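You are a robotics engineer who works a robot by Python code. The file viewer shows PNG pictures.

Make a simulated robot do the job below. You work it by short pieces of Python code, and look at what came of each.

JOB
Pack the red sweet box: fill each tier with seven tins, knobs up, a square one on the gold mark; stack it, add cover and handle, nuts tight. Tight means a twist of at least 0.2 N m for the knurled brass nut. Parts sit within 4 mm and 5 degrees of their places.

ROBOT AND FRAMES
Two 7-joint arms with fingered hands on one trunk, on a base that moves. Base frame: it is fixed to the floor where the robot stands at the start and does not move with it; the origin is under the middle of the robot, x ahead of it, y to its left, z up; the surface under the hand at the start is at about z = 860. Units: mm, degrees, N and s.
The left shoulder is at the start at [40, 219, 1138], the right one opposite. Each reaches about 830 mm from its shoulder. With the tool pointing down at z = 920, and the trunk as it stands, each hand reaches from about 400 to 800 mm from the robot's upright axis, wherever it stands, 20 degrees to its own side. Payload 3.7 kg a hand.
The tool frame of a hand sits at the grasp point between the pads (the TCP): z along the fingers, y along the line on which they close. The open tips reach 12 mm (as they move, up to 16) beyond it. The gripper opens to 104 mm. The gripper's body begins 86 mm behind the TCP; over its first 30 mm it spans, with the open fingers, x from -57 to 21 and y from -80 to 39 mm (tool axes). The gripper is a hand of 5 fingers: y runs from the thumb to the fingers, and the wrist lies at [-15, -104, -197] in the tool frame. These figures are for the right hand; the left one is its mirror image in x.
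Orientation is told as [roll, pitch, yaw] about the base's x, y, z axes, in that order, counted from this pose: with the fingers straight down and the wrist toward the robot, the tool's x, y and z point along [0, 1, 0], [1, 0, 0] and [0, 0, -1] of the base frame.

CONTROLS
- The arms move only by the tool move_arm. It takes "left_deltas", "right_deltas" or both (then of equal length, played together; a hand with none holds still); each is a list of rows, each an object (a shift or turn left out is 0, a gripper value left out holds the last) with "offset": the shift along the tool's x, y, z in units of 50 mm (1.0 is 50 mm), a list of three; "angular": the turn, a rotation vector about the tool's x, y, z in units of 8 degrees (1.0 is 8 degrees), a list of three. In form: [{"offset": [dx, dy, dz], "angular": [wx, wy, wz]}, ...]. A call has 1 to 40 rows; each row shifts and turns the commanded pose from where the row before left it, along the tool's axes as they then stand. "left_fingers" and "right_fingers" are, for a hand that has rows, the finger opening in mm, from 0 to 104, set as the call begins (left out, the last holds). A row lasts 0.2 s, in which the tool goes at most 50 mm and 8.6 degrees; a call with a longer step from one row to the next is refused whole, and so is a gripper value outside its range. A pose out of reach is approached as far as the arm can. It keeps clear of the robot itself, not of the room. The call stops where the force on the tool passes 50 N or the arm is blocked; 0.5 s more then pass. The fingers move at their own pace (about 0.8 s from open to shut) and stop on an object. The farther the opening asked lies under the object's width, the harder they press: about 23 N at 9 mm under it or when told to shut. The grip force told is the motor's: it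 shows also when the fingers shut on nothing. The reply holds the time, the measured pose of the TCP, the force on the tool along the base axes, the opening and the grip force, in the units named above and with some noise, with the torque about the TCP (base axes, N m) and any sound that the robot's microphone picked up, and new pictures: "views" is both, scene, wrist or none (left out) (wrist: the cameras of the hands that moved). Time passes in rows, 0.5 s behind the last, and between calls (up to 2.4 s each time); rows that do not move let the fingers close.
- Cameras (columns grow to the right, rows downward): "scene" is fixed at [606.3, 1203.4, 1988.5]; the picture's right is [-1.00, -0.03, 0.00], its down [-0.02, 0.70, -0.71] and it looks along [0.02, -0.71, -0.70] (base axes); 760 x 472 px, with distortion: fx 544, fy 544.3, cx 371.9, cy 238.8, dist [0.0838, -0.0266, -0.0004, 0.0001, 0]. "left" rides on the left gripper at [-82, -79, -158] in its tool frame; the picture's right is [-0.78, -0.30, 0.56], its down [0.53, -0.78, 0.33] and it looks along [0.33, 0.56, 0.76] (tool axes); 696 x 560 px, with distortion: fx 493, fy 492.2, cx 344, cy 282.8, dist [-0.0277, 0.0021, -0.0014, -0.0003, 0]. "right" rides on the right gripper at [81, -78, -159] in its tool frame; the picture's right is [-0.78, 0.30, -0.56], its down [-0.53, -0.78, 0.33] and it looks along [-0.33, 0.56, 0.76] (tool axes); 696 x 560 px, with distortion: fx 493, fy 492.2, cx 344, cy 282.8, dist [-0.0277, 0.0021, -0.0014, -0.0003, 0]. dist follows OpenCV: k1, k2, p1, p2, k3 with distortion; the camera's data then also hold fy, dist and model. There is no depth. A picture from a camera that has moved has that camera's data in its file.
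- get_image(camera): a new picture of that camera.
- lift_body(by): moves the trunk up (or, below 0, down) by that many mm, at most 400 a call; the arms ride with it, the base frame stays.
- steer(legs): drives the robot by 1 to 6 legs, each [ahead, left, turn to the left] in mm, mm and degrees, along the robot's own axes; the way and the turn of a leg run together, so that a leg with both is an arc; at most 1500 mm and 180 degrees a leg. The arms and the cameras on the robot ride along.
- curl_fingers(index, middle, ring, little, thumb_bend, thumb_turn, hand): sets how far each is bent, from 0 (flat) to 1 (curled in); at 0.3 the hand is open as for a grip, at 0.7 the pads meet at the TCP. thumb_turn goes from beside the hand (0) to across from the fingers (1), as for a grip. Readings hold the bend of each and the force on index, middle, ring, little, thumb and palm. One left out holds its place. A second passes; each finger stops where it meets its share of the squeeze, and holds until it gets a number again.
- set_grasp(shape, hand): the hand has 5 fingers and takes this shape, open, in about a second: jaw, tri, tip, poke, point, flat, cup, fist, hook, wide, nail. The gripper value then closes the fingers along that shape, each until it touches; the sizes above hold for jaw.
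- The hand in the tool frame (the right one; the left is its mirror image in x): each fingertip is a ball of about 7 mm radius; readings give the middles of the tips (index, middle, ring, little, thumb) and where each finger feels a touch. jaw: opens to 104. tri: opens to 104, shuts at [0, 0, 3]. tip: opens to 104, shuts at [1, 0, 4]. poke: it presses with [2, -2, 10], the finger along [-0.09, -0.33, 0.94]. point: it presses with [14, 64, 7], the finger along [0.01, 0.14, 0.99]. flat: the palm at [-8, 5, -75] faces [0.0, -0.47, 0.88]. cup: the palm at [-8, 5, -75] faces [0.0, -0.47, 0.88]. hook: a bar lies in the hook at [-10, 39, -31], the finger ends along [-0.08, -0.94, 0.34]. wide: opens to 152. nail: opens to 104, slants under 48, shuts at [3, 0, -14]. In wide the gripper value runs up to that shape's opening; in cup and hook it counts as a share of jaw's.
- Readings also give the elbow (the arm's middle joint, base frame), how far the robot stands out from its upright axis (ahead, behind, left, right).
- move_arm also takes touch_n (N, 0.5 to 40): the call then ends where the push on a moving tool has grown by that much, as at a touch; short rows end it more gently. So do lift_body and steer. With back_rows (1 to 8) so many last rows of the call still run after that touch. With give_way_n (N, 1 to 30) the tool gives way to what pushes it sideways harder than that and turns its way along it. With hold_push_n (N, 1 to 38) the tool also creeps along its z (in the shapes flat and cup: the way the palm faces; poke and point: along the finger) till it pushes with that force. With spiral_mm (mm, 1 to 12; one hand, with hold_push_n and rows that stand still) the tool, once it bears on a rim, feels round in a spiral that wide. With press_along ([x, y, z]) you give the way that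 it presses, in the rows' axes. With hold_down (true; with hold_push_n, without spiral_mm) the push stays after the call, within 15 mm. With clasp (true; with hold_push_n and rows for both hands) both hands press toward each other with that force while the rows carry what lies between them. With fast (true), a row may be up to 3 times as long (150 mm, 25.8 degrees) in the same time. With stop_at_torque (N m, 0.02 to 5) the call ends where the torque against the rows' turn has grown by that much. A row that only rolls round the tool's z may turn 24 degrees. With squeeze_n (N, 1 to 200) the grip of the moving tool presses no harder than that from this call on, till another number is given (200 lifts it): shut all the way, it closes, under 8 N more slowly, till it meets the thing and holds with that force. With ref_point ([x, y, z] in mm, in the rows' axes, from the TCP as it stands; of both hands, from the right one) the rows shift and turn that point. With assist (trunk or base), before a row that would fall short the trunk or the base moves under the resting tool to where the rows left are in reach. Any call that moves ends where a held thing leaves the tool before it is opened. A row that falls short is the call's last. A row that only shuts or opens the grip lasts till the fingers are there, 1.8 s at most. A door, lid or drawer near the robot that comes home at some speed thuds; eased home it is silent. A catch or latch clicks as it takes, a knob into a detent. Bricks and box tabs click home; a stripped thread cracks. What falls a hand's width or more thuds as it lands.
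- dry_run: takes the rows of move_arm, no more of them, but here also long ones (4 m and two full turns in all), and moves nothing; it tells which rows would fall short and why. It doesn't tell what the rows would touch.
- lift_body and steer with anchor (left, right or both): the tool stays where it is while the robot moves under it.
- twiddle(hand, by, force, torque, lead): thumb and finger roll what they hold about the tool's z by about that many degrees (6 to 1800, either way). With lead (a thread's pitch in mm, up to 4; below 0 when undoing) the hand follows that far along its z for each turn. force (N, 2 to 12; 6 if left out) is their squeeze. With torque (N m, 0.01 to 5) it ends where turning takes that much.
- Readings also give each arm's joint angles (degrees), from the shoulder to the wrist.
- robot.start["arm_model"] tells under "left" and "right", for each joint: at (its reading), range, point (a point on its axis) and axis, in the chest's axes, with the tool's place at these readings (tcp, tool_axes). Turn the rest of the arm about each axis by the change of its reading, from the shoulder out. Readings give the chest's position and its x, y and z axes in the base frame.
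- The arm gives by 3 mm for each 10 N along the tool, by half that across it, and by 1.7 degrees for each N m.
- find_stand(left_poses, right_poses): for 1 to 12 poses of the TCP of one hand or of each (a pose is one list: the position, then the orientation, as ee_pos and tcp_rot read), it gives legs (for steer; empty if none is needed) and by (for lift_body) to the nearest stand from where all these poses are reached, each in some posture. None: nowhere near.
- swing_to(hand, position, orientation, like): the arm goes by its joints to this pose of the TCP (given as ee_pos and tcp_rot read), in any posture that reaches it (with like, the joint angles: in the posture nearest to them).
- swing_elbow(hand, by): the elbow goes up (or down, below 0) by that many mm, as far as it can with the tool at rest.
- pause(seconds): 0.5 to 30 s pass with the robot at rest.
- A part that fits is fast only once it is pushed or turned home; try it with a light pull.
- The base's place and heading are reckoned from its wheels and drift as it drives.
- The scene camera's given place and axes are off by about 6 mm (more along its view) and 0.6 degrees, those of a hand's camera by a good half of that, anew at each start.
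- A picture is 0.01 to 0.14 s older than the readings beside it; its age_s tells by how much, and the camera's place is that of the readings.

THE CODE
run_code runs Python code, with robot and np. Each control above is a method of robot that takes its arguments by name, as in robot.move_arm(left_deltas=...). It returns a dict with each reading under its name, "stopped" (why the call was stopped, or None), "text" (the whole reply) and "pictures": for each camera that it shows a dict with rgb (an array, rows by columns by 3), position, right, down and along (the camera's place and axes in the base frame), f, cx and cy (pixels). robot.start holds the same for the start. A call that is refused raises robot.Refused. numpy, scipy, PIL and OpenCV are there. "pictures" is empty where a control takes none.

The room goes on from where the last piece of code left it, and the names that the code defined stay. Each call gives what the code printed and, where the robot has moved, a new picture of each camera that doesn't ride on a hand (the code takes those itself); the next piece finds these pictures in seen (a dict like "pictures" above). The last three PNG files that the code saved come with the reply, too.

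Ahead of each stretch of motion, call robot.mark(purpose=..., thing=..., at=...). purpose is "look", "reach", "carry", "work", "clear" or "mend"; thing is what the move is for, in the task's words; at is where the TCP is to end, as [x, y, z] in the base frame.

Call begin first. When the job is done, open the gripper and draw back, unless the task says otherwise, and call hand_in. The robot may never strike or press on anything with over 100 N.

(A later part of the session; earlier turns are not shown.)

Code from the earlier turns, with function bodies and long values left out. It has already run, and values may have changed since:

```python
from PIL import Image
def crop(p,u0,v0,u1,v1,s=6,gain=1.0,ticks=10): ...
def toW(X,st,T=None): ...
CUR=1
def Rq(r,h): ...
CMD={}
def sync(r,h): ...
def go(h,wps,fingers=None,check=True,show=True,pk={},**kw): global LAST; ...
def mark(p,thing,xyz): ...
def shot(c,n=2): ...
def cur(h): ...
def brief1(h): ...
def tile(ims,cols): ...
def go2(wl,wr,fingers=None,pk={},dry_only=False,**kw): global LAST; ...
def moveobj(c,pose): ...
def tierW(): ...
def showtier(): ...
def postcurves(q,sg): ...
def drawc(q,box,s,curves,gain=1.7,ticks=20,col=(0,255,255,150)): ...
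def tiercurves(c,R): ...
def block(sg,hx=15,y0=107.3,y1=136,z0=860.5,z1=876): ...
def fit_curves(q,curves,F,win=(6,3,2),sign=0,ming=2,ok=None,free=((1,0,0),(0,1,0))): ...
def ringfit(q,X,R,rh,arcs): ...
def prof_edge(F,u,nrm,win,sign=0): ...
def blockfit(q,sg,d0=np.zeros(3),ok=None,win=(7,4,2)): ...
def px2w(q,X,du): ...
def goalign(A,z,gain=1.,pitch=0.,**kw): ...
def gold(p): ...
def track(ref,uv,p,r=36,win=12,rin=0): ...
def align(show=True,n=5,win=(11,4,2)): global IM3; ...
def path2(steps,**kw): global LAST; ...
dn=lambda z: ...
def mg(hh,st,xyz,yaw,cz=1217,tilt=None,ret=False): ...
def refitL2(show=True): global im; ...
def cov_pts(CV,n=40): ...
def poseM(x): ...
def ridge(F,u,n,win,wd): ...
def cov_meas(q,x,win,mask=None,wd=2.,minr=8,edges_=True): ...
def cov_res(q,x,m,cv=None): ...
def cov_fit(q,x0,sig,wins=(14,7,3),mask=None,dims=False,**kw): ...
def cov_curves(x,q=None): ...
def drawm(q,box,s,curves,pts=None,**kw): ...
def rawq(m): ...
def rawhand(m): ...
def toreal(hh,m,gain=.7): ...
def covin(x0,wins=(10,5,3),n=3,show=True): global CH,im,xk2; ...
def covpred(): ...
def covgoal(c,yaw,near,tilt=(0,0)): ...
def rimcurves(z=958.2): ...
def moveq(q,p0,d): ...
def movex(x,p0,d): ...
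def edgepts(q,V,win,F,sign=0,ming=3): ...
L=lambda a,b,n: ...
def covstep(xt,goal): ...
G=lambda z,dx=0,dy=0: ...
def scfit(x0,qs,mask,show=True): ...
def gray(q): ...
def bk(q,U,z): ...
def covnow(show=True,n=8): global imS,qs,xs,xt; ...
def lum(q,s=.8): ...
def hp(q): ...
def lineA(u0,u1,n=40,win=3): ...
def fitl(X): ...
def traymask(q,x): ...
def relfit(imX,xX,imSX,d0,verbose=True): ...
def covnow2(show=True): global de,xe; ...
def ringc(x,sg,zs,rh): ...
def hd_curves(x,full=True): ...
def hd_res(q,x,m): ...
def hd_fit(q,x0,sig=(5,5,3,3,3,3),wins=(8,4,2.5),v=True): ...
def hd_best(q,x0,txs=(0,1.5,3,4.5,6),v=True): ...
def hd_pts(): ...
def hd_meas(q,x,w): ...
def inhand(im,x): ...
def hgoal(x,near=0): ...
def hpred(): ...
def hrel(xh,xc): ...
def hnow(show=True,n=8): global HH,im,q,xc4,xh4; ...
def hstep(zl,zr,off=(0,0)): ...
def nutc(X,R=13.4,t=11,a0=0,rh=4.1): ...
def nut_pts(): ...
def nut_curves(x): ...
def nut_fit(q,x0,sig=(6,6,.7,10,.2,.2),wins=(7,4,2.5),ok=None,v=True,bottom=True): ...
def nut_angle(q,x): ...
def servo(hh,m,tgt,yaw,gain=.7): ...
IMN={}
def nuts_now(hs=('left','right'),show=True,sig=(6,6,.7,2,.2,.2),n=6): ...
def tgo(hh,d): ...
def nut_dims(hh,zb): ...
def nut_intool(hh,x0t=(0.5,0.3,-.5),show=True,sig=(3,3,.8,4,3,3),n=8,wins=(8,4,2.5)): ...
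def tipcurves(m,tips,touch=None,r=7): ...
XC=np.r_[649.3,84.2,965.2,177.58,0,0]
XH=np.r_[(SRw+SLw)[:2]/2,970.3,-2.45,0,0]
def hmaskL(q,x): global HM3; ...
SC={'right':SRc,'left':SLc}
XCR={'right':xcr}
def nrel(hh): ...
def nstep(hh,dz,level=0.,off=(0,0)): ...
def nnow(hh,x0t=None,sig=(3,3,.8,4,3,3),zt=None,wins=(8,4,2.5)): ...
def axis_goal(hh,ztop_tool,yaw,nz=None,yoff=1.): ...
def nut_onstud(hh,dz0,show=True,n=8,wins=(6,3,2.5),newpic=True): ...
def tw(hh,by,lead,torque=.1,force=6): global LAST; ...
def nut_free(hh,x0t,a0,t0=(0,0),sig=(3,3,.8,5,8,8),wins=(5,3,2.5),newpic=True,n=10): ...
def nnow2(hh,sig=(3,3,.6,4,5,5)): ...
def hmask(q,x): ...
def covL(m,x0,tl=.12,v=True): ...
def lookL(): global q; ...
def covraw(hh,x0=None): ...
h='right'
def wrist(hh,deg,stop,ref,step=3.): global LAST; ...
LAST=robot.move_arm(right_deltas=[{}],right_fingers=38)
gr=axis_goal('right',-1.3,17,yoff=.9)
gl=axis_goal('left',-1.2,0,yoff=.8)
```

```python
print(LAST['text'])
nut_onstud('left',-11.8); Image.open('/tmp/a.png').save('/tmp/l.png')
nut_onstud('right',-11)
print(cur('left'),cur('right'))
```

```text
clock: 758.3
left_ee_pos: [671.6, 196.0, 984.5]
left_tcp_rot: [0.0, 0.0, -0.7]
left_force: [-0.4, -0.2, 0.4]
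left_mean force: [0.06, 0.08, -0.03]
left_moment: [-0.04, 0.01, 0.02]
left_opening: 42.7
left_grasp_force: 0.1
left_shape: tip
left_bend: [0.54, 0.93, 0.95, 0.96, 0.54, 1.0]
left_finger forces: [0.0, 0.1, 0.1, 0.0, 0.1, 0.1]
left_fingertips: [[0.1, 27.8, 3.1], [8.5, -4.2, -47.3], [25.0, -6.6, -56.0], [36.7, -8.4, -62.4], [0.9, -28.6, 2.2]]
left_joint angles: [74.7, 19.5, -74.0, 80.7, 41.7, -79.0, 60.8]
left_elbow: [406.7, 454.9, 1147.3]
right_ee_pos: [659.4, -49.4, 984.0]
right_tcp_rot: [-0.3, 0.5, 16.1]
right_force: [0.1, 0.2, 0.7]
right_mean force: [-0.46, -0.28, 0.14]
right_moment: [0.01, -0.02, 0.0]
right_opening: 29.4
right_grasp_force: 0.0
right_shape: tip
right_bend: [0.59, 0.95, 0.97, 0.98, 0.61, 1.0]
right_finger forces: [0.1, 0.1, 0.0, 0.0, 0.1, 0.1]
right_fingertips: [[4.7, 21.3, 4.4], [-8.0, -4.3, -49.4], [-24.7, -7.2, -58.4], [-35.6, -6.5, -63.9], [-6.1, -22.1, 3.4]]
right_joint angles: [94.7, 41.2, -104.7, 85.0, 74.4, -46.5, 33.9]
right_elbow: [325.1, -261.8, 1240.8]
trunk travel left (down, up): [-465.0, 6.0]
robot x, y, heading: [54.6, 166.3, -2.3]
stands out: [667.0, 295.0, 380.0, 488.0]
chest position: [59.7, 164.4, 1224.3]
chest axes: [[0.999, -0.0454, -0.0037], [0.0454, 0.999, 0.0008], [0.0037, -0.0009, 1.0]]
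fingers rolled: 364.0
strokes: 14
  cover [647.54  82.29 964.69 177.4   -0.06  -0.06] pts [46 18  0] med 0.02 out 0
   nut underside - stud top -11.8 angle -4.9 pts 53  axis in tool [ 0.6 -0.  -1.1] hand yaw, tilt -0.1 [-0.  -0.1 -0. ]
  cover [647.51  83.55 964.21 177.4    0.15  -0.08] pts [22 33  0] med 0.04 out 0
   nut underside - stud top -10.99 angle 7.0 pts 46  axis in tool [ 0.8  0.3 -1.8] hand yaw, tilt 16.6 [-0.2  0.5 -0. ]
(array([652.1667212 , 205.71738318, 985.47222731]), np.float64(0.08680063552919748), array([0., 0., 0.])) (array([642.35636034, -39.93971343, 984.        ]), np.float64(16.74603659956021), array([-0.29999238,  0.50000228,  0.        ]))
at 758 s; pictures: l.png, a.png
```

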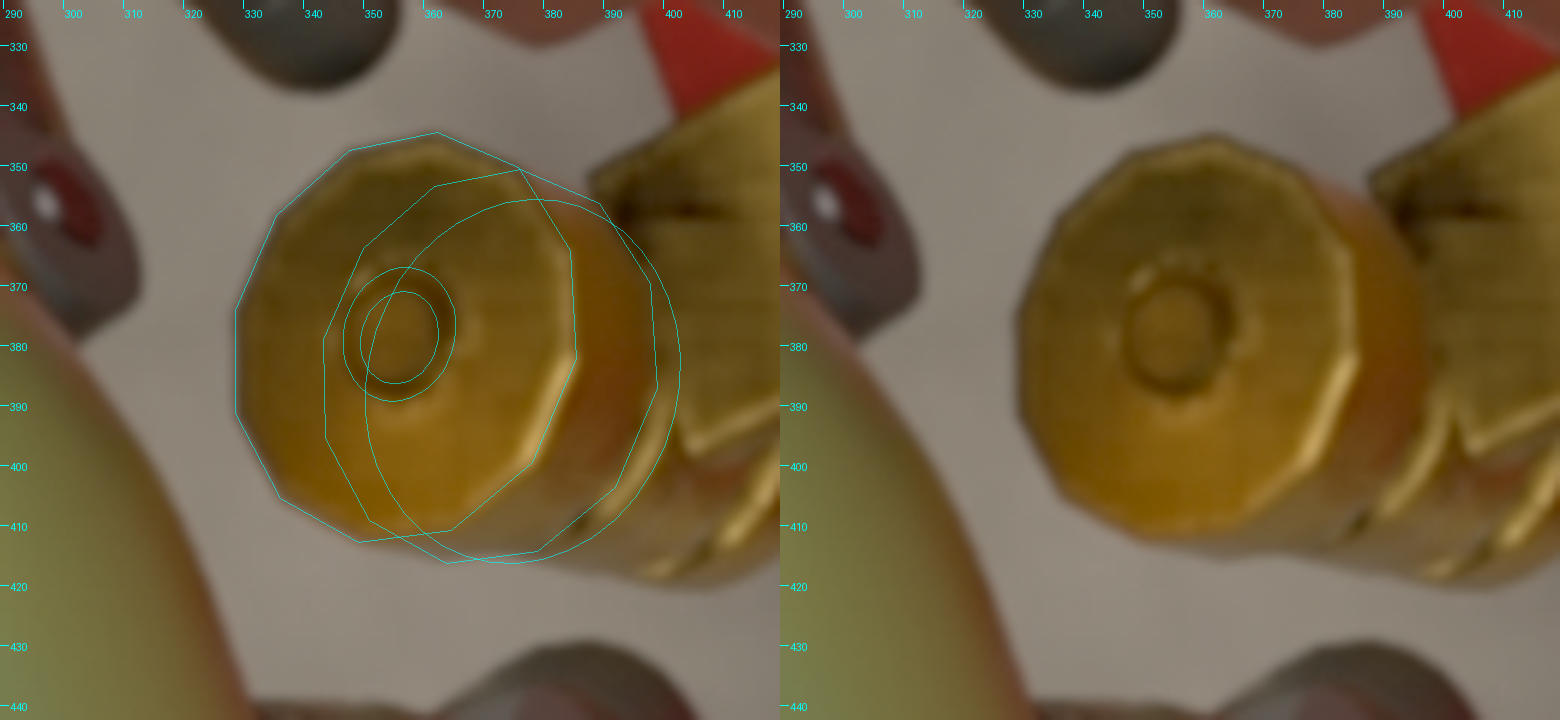

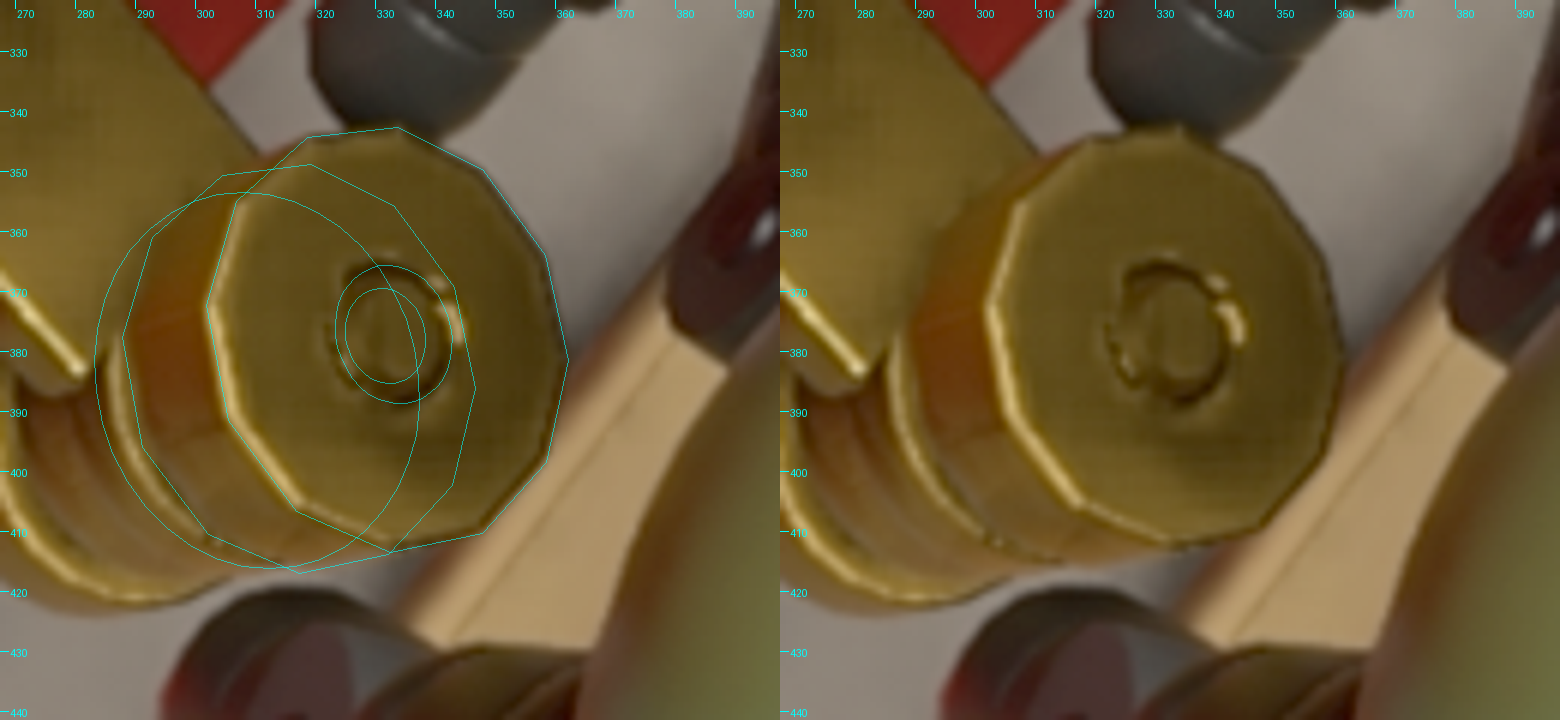

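```python
h='right'
mark('work','tighten the right knurled brass nut',cur(h)[0])
LAST=robot.move_arm(right_deltas=[{'offset':[0,0,0]}]*3,right_fingers=8,squeeze_n=24); brief1(h)
print(LAST['right_mean force'],LAST['right_moment'],LAST['right_fingertips'],LAST.get('right_touch'),LAST['right_grasp_force'])
nut_onstud('right',-11)
```

```text
t 759.8  F [1.4, -5.0, 0.7] op 22.0 ff [18.0, 0.0, 0.0, 0.0, 18.2, 0.0] q [95, 41, -105, 85, 74, -46, 34] el [314, -256, 1241] []
[-0.11, -1.51, 0.15] [0.01, 0.0, -0.05] [[2.9, 16.8, 3.6], [-8.0, -4.3, -55.8], [-24.7, -6.7, -62.2], [-36.1, -7.7, -67.9], [-4.1, -14.9, 1.9]] [[4.2, 12.8, 2.8], None, None, None, [-0.1, -11.1, 2.2]] 22.7
  cover [648.42  84.07 964.74 177.47   0.15  -0.03] pts [41 29  0] med 0.05 out 0
   nut underside - stud top -11.13 angle 8.6 pts 51  axis in tool [ 4.   0.3 -2.4] hand yaw, tilt 16.4 [-0.3  0.4  0. ]
at 760 s; pictures: scene, a.png
```

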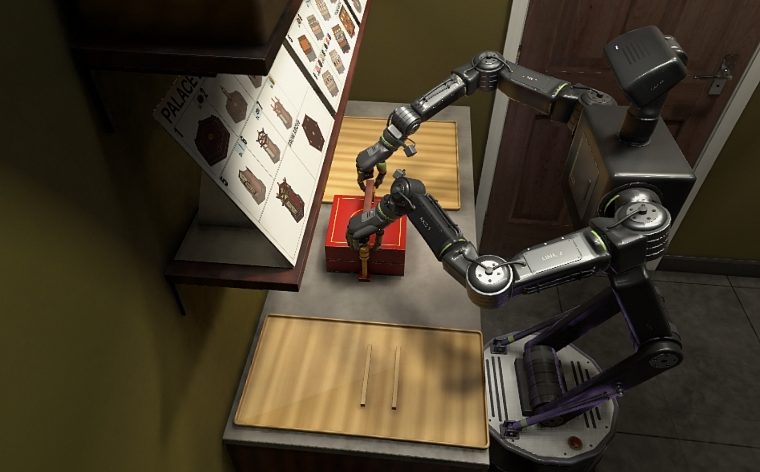

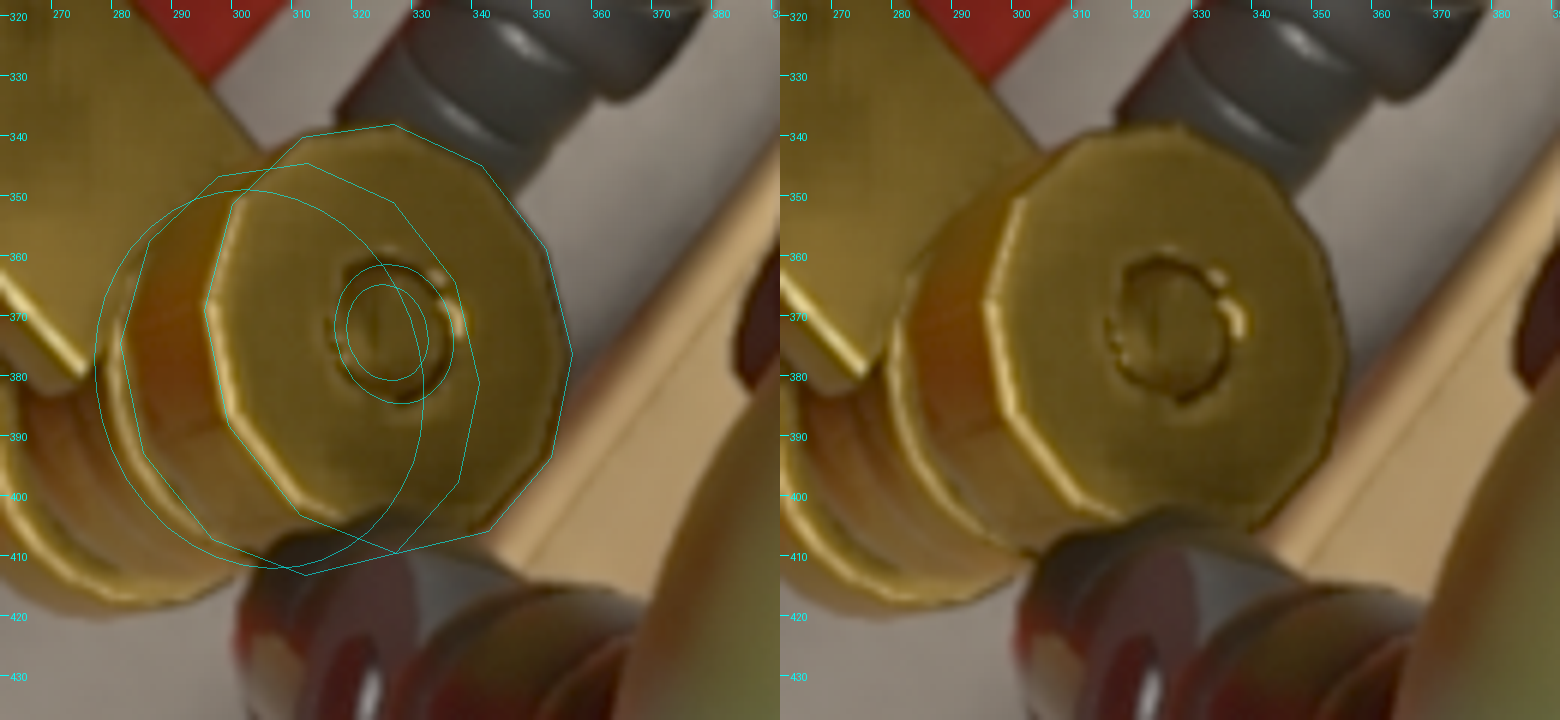

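```python
print(LAST['text'])
print(cur('right'), toW(np.array(LAST['right_ee_pos']),CUR))
r=robot.get_image(camera='right'); print(r['text'][:1500])
```

```text
clock: 759.8
left_ee_pos: [673.4, 194.2, 985.6]
left_tcp_rot: [0.0, 0.0, -0.8]
left_force: [0.3, 0.4, 0.6]
left_mean force: [0.19, 0.23, -0.04]
left_moment: [0.02, 0.01, 0.03]
left_opening: 42.7
left_grasp_force: 0.0
left_shape: tip
left_bend: [0.54, 0.93, 0.95, 0.96, 0.54, 1.0]
left_finger forces: [0.1, 0.0, 0.0, 0.0, 0.1, 0.0]
left_fingertips: [[0.1, 27.8, 3.1], [8.5, -4.2, -47.3], [25.0, -6.6, -56.0], [36.7, -8.4, -62.4], [0.9, -28.6, 2.2]]
left_joint angles: [74.7, 19.6, -74.0, 80.9, 41.7, -79.0, 60.8]
left_elbow: [406.7, 454.9, 1147.3]
right_ee_pos: [659.1, -51.4, 983.8]
right_tcp_rot: [-0.3, 0.5, 15.7]
right_force: [1.4, -5.0, 0.7]
right_mean force: [-0.11, -1.51, 0.15]
right_moment: [0.01, 0.0, -0.05]
right_opening: 22.0
right_grasp_force: 22.7
right_shape: tip
right_bend: [0.63, 0.99, 1.0, 1.0, 0.62, 1.0]
right_finger forces: [18.0, 0.0, 0.0, 0.0, 18.2, 0.0]
right_fingertips: [[2.9, 16.8, 3.6], [-8.0, -4.3, -55.8], [-24.7, -6.7, -62.2], [-36.1, -7.7, -67.9], [-4.1, -14.9, 1.9]]
right_touch: [[4.2, 12.8, 2.8], -, -, -, [-0.1, -11.1, 2.2]]
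right_joint angles: [94.7, 41.4, -104.7, 85.0, 74.1, -46.5, 34.1]
right_elbow: [328.8, -261.4, 1241.2]
right joints allow a turn about the tool's z of: [120.0, -80.0]
trunk travel left (down, up): [-465.0, 6.0]
robot x, y, heading: [54.6, 166.2, -2.3]
stands out: [667.0, 295.0, 379.0, 490.0]
chest position: [59.7, 163.1, 1223.9]
chest axes: [[0.9989, -0.0457, -0.004], [0.0457, 0.999, 0.0016], [0.0039, -0.0018, 1.0]]
(array([642.35636034, -39.93971343, 984.        ]), np.float64(16.74603659956021), array([-0.29999238,  0.50000228,  0.        ])) [642.07888409 -41.94296253 983.8       ]
taken
at 760 s; pictures: none, as the robot has not moved
```

```python
wrist('right',30,.3,(1.5,.3,0),step=3.)
print(LAST['right_force'],LAST['right_ee_pos'])
nut_onstud('right',-11)
```

```text
t 763.3  F [-1.8, -10.7, 0.0] op 20.6 ff [19.6, 0.1, 0.0, 0.0, 27.1, 0.0] q [95, 36, -106, 88, 58, -64, 74] el [328, -232, 1244] []
   stopped: None
   M [0.0, 0.02, 0.28] yaw -13.1 tips [4.6, 16.3, 3.2] [-5.1, -14.2, 2.1] touch [[3.0, 12.2, 3.2], None, None, None, [-1.2, -11.2, 1.8]]
[-1.8, -10.7, 0.0] [657.5, -54.5, 983.2]
  cover [648.58  82.81 964.79 177.41  -0.06   0.02] pts [42 14  0] med 0.02 out 0
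   nut underside - stud top -11.43 angle 2.2 pts 45  axis in tool [ 6.5 -0.5 -2.1] hand yaw, tilt -13.1 [-0.6 -0.   0. ]
at 763 s; pictures: scene, a.png
```

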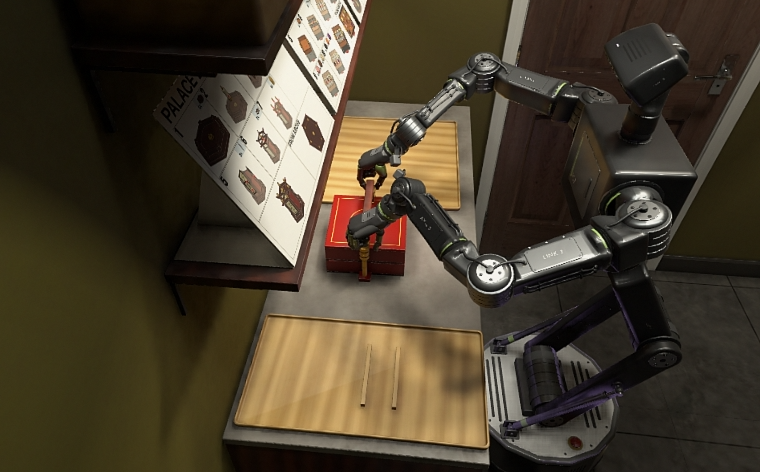

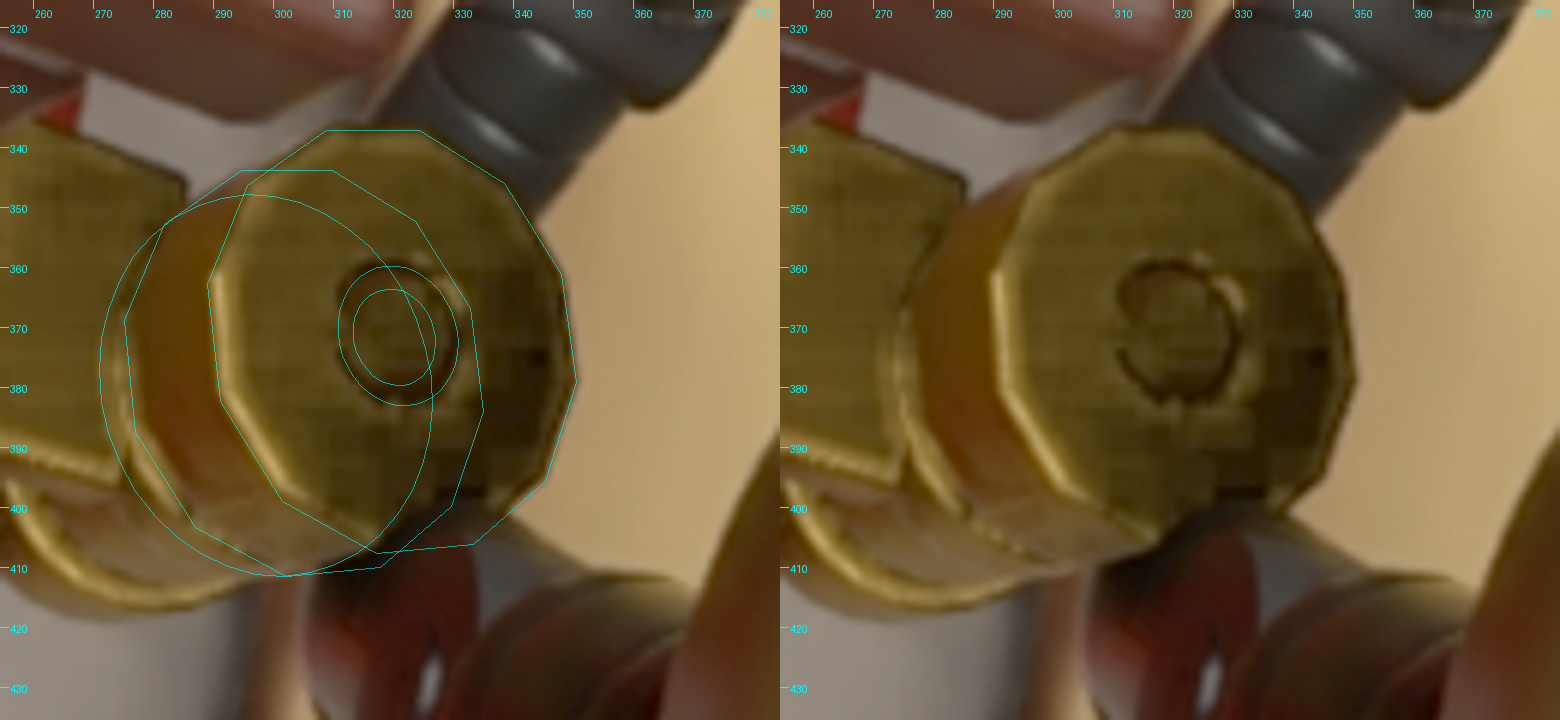

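```python
def nuttorque(hh,ax):
    R=Rq(LAST,hh); r=R@np.array([ax[0],ax[1],0])/1000; F=np.array(LAST.get(hh+'_mean force',LAST[hh+'_force'])); M=np.array(LAST[hh+'_moment'])
    return round(float((M-np.cross(r,F))[2]),3)
LAST=robot.pause(seconds=.5); brief1('right'); print(LAST['right_moment'],LAST.get('right_mean force'),nuttorque('right',(6.5,-.5)),LAST['right_ee_pos'],LAST['right_tcp_rot'],LAST['right_fingertips'][0],LAST['right_fingertips'][4])
```

```text
t 763.8  F [-2.5, -10.1, 0.0] op 20.6 ff [19.7, 0.1, 0.1, 0.1, 26.8, 0.1] q [95, 36, -106, 88, 58, -64, 74] el [328, -232, 1244] []
[-0.02, -0.03, 0.26] [-2.31, -10.38, 0.09] 0.256 [657.5, -54.5, 983.2] [-0.6, 0.1, -13.7] [4.6, 16.3, 3.2] [-5.1, -14.2, 2.1]
at 764 s; pictures: scene
```

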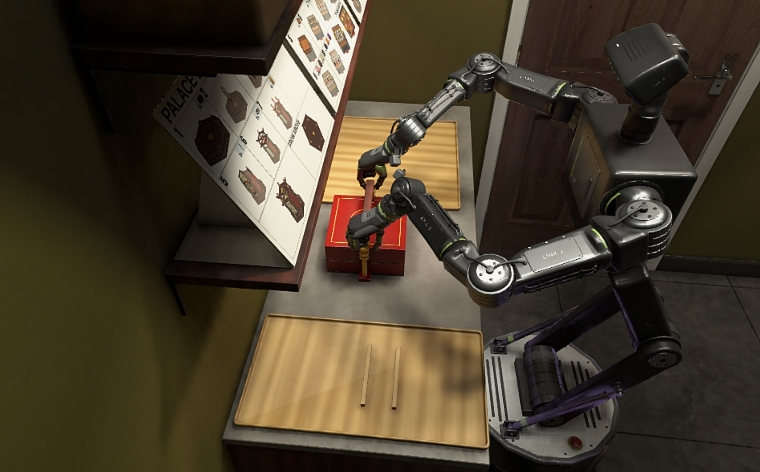

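```python
h='left'
mark('work','tighten the left knurled brass nut',cur(h)[0])
LAST=robot.move_arm(left_deltas=[{'offset':[0,0,0]}]*3,left_fingers=8,squeeze_n=24); brief1(h)
print(LAST['left_mean force'],LAST['left_moment'],LAST['left_fingertips'][0],LAST['left_fingertips'][4],LAST.get('left_touch'),LAST['left_grasp_force'],'| right',LAST['right_moment'],LAST['right_force'])
nut_onstud('left',-11.8)
```

```text
t 765.6  F [0.5, -3.3, -0.1] op 16.7 ff [0.0, 0.0, 0.0, 0.0, 0.1, 0.0] q [74, 20, -74, 81, 42, -78, 61] el [383, 463, 1151] []
[-0.38, -1.67, 0.1] [0.01, 0.0, -0.01] [-1.8, 2.5, -1.5] [-4.2, -3.8, -2.1] None 21.0 | right [-0.04, 0.02, 0.02] [-6.6, -9.6, 0.1]
  cover [654.4   97.56 965.46 181.3    0.05  -0.05] pts [47  4  0] med 0.05 out 0
   nut underside - stud top -12.4 angle -5.8 pts 23  axis in tool [16.8 -0.3 -0.7] hand yaw, tilt -0.1 [-0.2 -0.2  0. ]
at 766 s; pictures: scene, a.png
```

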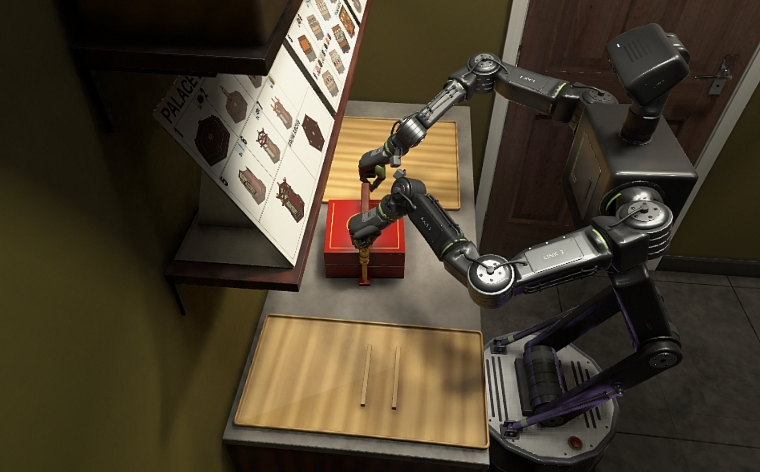

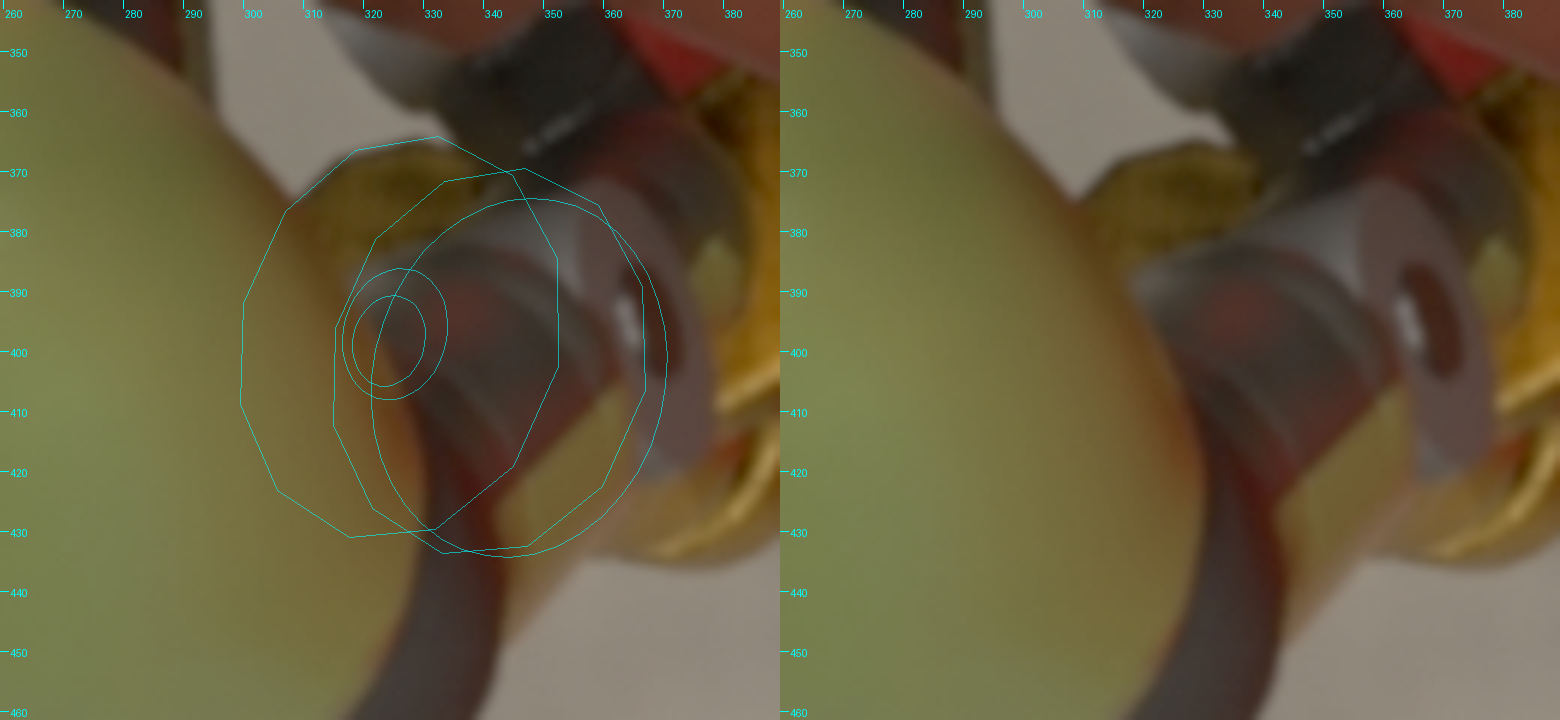

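```python
print(LAST['text'])
a=shot('left',4); b=shot('right',4)
qa,qb=rawq(a),rawq(b)
tile([crop(qa,0,0,696,560,1.15,1.4),crop(qb,0,0,696,560,1.15,1.4)],2).save('/tmp/f.png')
nut_onstud('right',-11.3)
```

```text
clock: 765.6
left_ee_pos: [671.9, 196.2, 984.9]
left_tcp_rot: [-0.1, -0.2, -0.8]
left_force: [0.5, -3.3, -0.1]
left_mean force: [-0.38, -1.67, 0.1]
left_moment: [0.01, 0.0, -0.01]
left_opening: 16.7
left_grasp_force: 21.0
left_shape: tip
left_bend: [0.73, 1.0, 1.0, 1.0, 0.64, 1.0]
left_finger forces: [0.0, 0.0, 0.0, 0.0, 0.1, 0.0]
left_fingertips: [[-1.8, 2.5, -1.5], [9.4, -3.2, -58.4], [24.6, -5.5, -65.6], [36.0, -7.1, -70.2], [-4.2, -3.8, -2.1]]
left_joint angles: [74.3, 19.8, -74.1, 80.8, 41.5, -78.4, 60.9]
left_elbow: [405.9, 456.3, 1150.8]
right_ee_pos: [655.5, -52.4, 983.2]
right_tcp_rot: [-0.7, 0.3, -14.0]
right_force: [-6.6, -9.6, 0.1]
right_mean force: [-2.54, -10.15, 0.05]
right_moment: [-0.04, 0.02, 0.02]
right_opening: 15.9
right_grasp_force: 22.9
right_shape: tip
right_bend: [0.74, 1.0, 1.0, 1.0, 0.66, 0.97]
right_finger forces: [0.1, 0.0, 0.0, 0.1, 17.9, 0.0]
right_fingertips: [[2.8, -0.5, -2.7], [-7.5, -2.5, -57.9], [-25.0, -3.8, -64.9], [-36.8, -6.0, -69.9], [10.8, 1.2, -3.0]]
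right_touch: [-, -, -, -, [11.6, 1.8, -3.1]]
right_joint angles: [94.7, 36.0, -105.5, 88.1, 57.6, -64.2, 74.7]
right_elbow: [344.2, -236.8, 1245.3]
left joints allow a turn about the tool's z of: [100.0, -80.0]
trunk travel left (down, up): [-465.0, 6.0]
robot x, y, heading: [54.6, 166.3, -2.3]
stands out: [658.0, 292.0, 379.0, 467.0]
chest position: [58.8, 162.5, 1228.5]
chest axes: [[0.999, -0.0449, -0.0032], [0.045, 0.999, 0.0022], [0.0031, -0.0023, 1.0]]
Traceback (most recent call last):
  File "code324", line 4, in <module>
    tile([crop(qa,0,0,696,560,1.15,1.4),crop(qb,0,0,696,560,1.15,1.4)],2).save('/tmp/f.png')
          ~~~~^^^^^^^^^^^^^^^^^^^^^^^^^
  File "code2", line 55, in crop
    im=Image.fromarray(a).resize(((u1-u0)*s,(v1-v0)*s),Image.BICUBIC)
TypeError: 'float' object cannot be interpreted as an integer
at 766 s; pictures: none, as the robot has not moved
```

```python
tile([crop(qa,0,0,696,560,1,1.4),crop(qb,0,0,696,560,1,1.4)],2).save('/tmp/f.png')
tile([crop(qa,240,280,460,500,4,1.4),crop(qb,220,280,440,500,4,1.4)],2).save('/tmp/g.png')
```

```text
at 766 s; pictures: f.png, g.png
```

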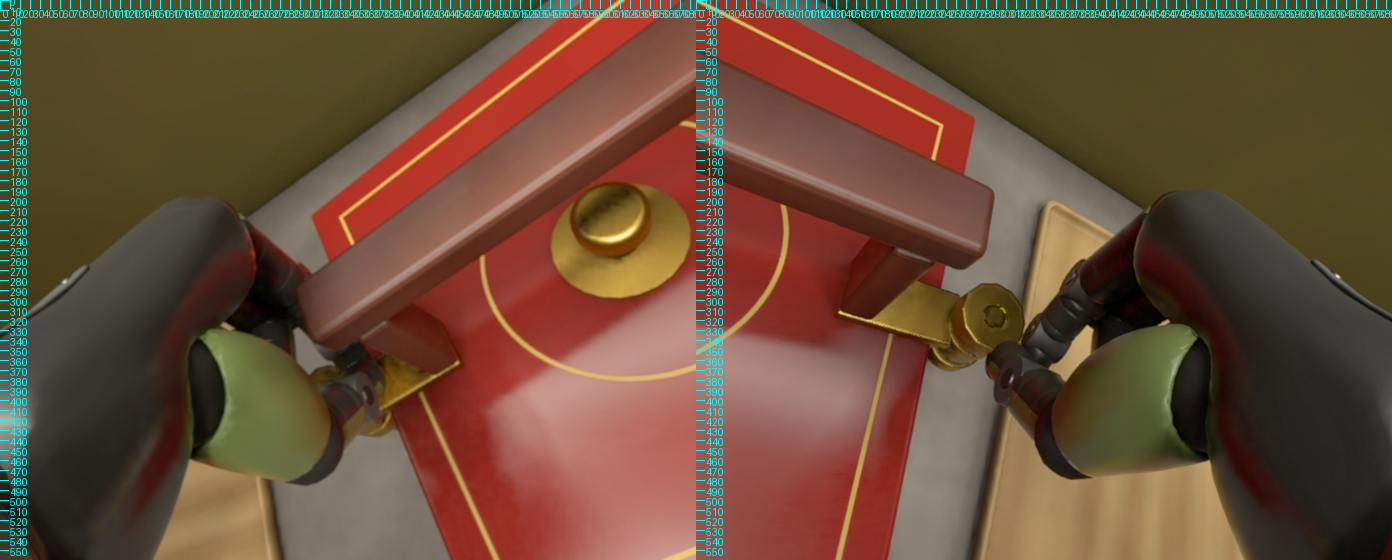

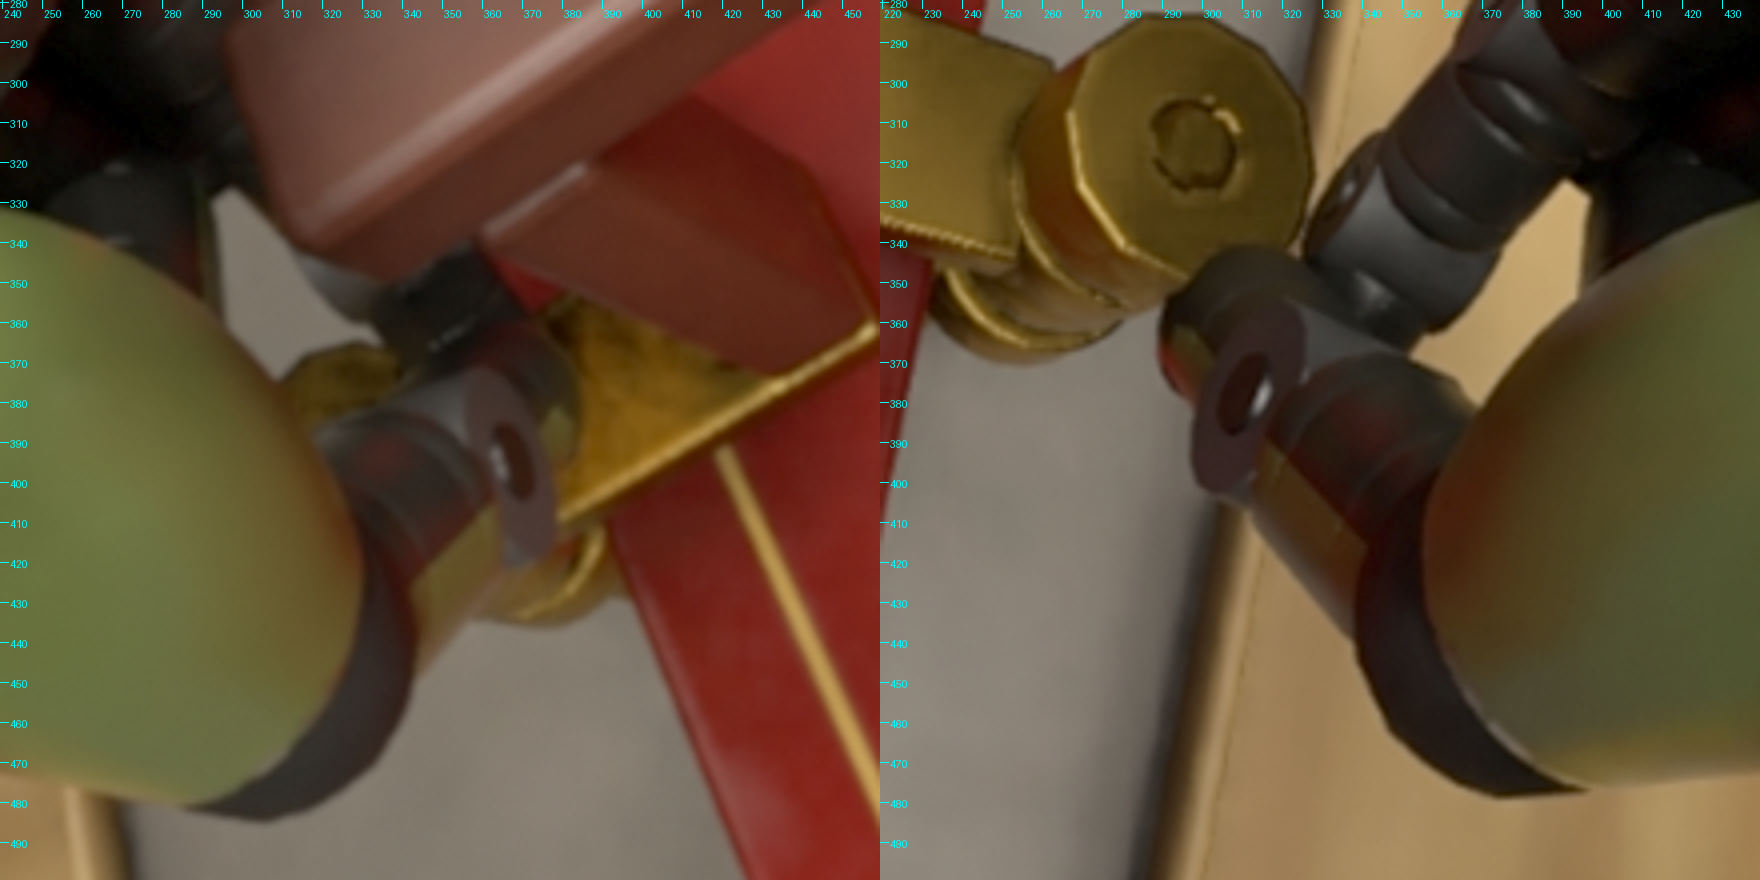

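```python
XC_OLD=XC.copy(); XH_OLD=XH.copy()
dlt=np.array([654.4-647.54,97.56-82.29,0,181.3-177.4,0,0])
XC=XC_OLD+dlt; XH=XH_OLD+dlt
def covraw(hh,x0=None,sy=1.):
    m=IMN[hh]; qq=rawq(m); x0=XC if x0 is None else x0
    mk=(hmaskL if hh=='left' else hmask)(qq,XH+np.r_[(x0-XC)[:4],0,0])
    return cov_fit(qq,np.r_[x0[:4],0,0],np.array([6,6,4,sy,.2,.2]),wins=(8,4,2.5),mask=mk,edges_=False)
IMN['right']=b; IMN['left']=a
XCR['right']=XCR['right']+dlt; XCR['right'][1]-=1
XCR['right'],_=covraw('right',XCR['right'],3.)
XCR['left'],_=covraw('left',XCR['left'],3.)
tile([drawc(rawq(IMN[hh]),(0,0,696,560),1,cov_curves(XCR[hh]),ticks=50,gain=1.3) for hh in('left','right')],2).save('/tmp/f.png')
nut_onstud('right',-11.3,newpic=False)
for hh in('left','right'):
    Rc,c=poseM(XCR[hh]); print(hh,(c+Rc@SC[hh]).round(1),rawhand(IMN[hh])[0].round(1),cur(hh))
```

```text
cover [655.5  100.16 964.86 181.3   -0.09  -0.06] pts [39 14  0] med 0.03 out 0
  cover [655.18  97.91 964.58 181.37  -0.01  -0.01] pts [47 23  0] med 0.01 out 0
   nut underside - stud top -11.07 angle 5.6 pts 44  axis in tool [23.3 13.8 -3.2] hand yaw, tilt -13.4 [-0.5  0.3  0. ]
left [651.7 220.9 984.9] [651.5 203.7 984.7] (array([652.1667212 , 205.71738318, 985.47222731]), np.float64(0.08680063552919748), array([0., 0., 0.]))
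right [657.3 -22.5 985. ] [638.5 -41.9 983. ] (array([640.51386777, -45.06077008, 983.2       ]), np.float64(-13.054748804983053), array([-0.59999939,  0.10000183, -0.        ]))
at 766 s; pictures: f.png, a.png
```

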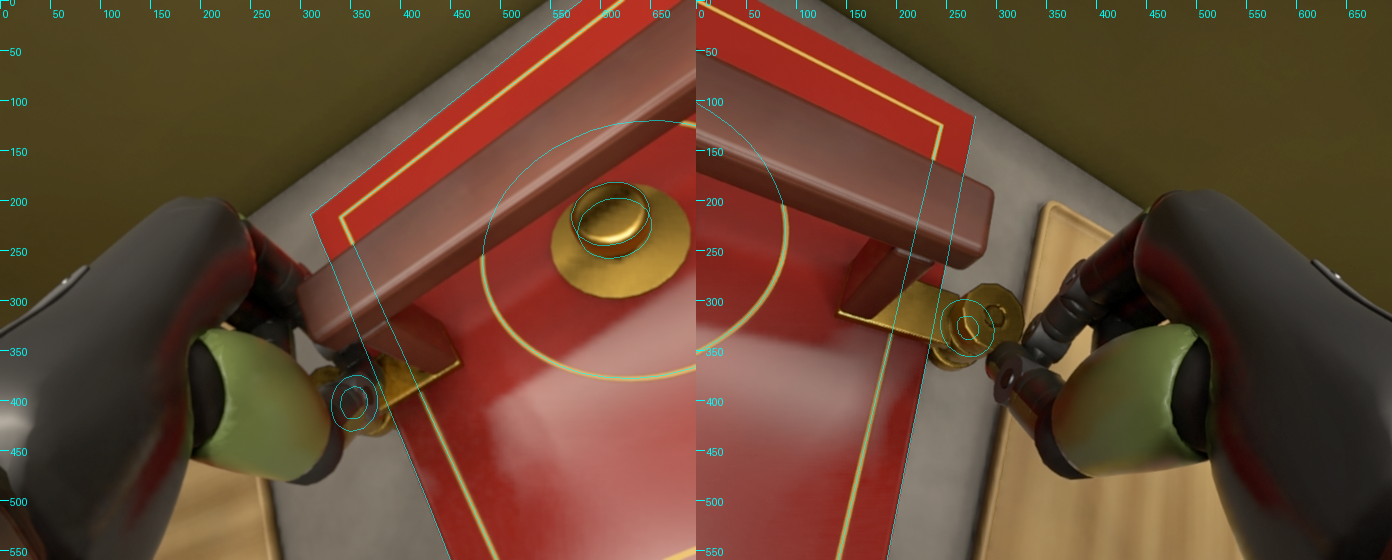

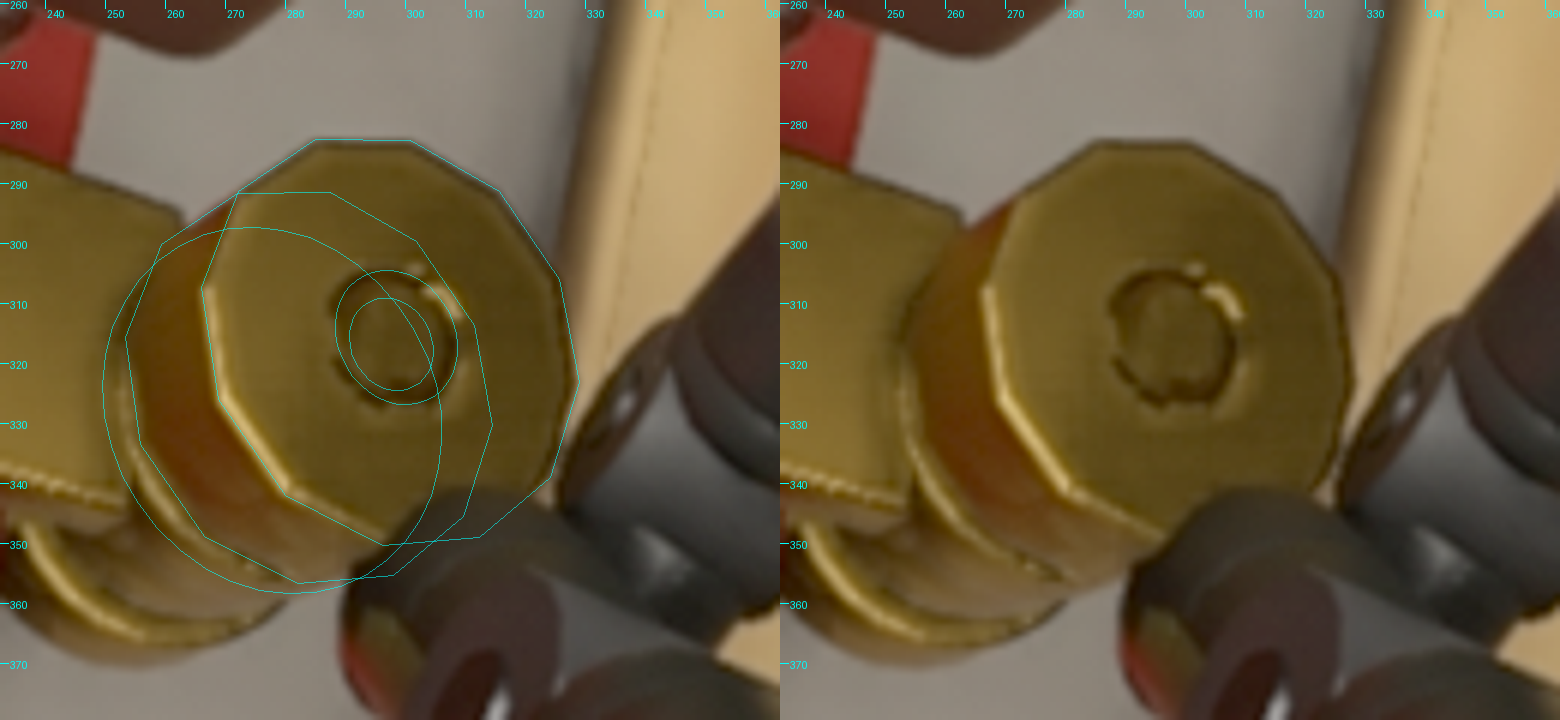

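```python
# the commanded pose of the right hand is the undeflected one
pR,RR=CMD['right']; CMD['right']=(np.array([659.0,-49.3,984.0]),Rq(LAST,'right'))
gl=(np.array([652.3,222.3,1007.]),10.,np.zeros(3)); gr=(np.array([657.8,-23.,1007.]),14.,np.zeros(3))
pl,yl,tl_=cur('left'); pr,yr,tr_=cur('right'); print(pl,yl,pr,yr)
wl=[(pl+[0,0,15],yl,tl_),gl]; wr=[(pr+[-1,-1,16],yr,tr_),gr]
go2(wl,wr,pk=dict(vmax=9,wmax=7,rad=6),dry_only=True)
```

```text
[652.1667212  205.71738318 985.47222731] 0.08680063552919748 [641.95526042 -39.84422071 984.        ] -13.353439785980061
7 every row is in reach
at 766 s; pictures: scene
```

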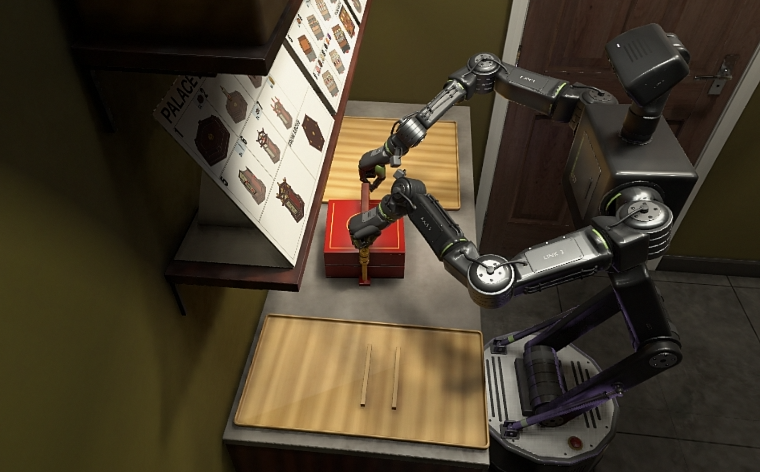

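```python
mark('mend','knurled brass nuts: pinches slipped off, grip anew with three fingers',gl[0])
go2(wl,wr,fingers=44,pk=dict(vmax=9,wmax=7,rad=6))
for hh in('left','right'):
    print(hh,toW(np.array(LAST[hh+'_ee_pos']),CUR).round(1),cur(hh),LAST[hh+'_tcp_rot'])
    nut_onstud(hh,-11.5); Image.open('/tmp/a.png').save('/tmp/%s.png'%hh)
import os; os.remove('/tmp/a.png')
```

```text
t 767.7  F [0.4, -1.0, -0.1] op 44.1 ff [0.0, 0.0, 0.0, 0.1, 0.0, 0.0] q [76, 19, -73, 81, 40, -87, 68] el [383, 463, 1160] []
 t 767.7  F [-0.9, -0.3, -0.8] op 43.5 ff [0.0, 0.1, 0.0, 0.0, 0.1, 0.1] q [95, 38, -102, 82, 74, -50, 36] el [324, -242, 1248] []
left [ 652.9  222.2 1007.4] (array([ 652.3,  222.3, 1007. ]), np.float64(10.00000000000001), array([0., 0., 0.])) [0.0, 0.0, 9.3]
  cover [654.78  97.64 964.46 181.31  -0.04  -0.1 ] pts [49 16  0] med 0.02 out 0
   nut underside - stud top -11.48 angle -0.6 pts 53  axis in tool [ 0.2 -0.6 21.1] hand yaw, tilt 9.9 [-0.  0. -0.]
right [ 656.2  -22.7 1008.3] (array([ 657.8,  -23. , 1007. ]), np.float64(14.00000000000001), array([0., 0., 0.])) [0.4, -0.3, 13.6]
  cover [655.15 100.06 965.01 181.28   0.05  -0.11] pts [58 21  0] med 0.02 out 0
   nut underside - stud top -10.61 angle 5.9 pts 48  axis in tool [-0.4  0.5 22.2] hand yaw, tilt 14.2 [ 0.4 -0.2 -0. ]
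at 768 s; pictures: scene, left.png, right.png
```

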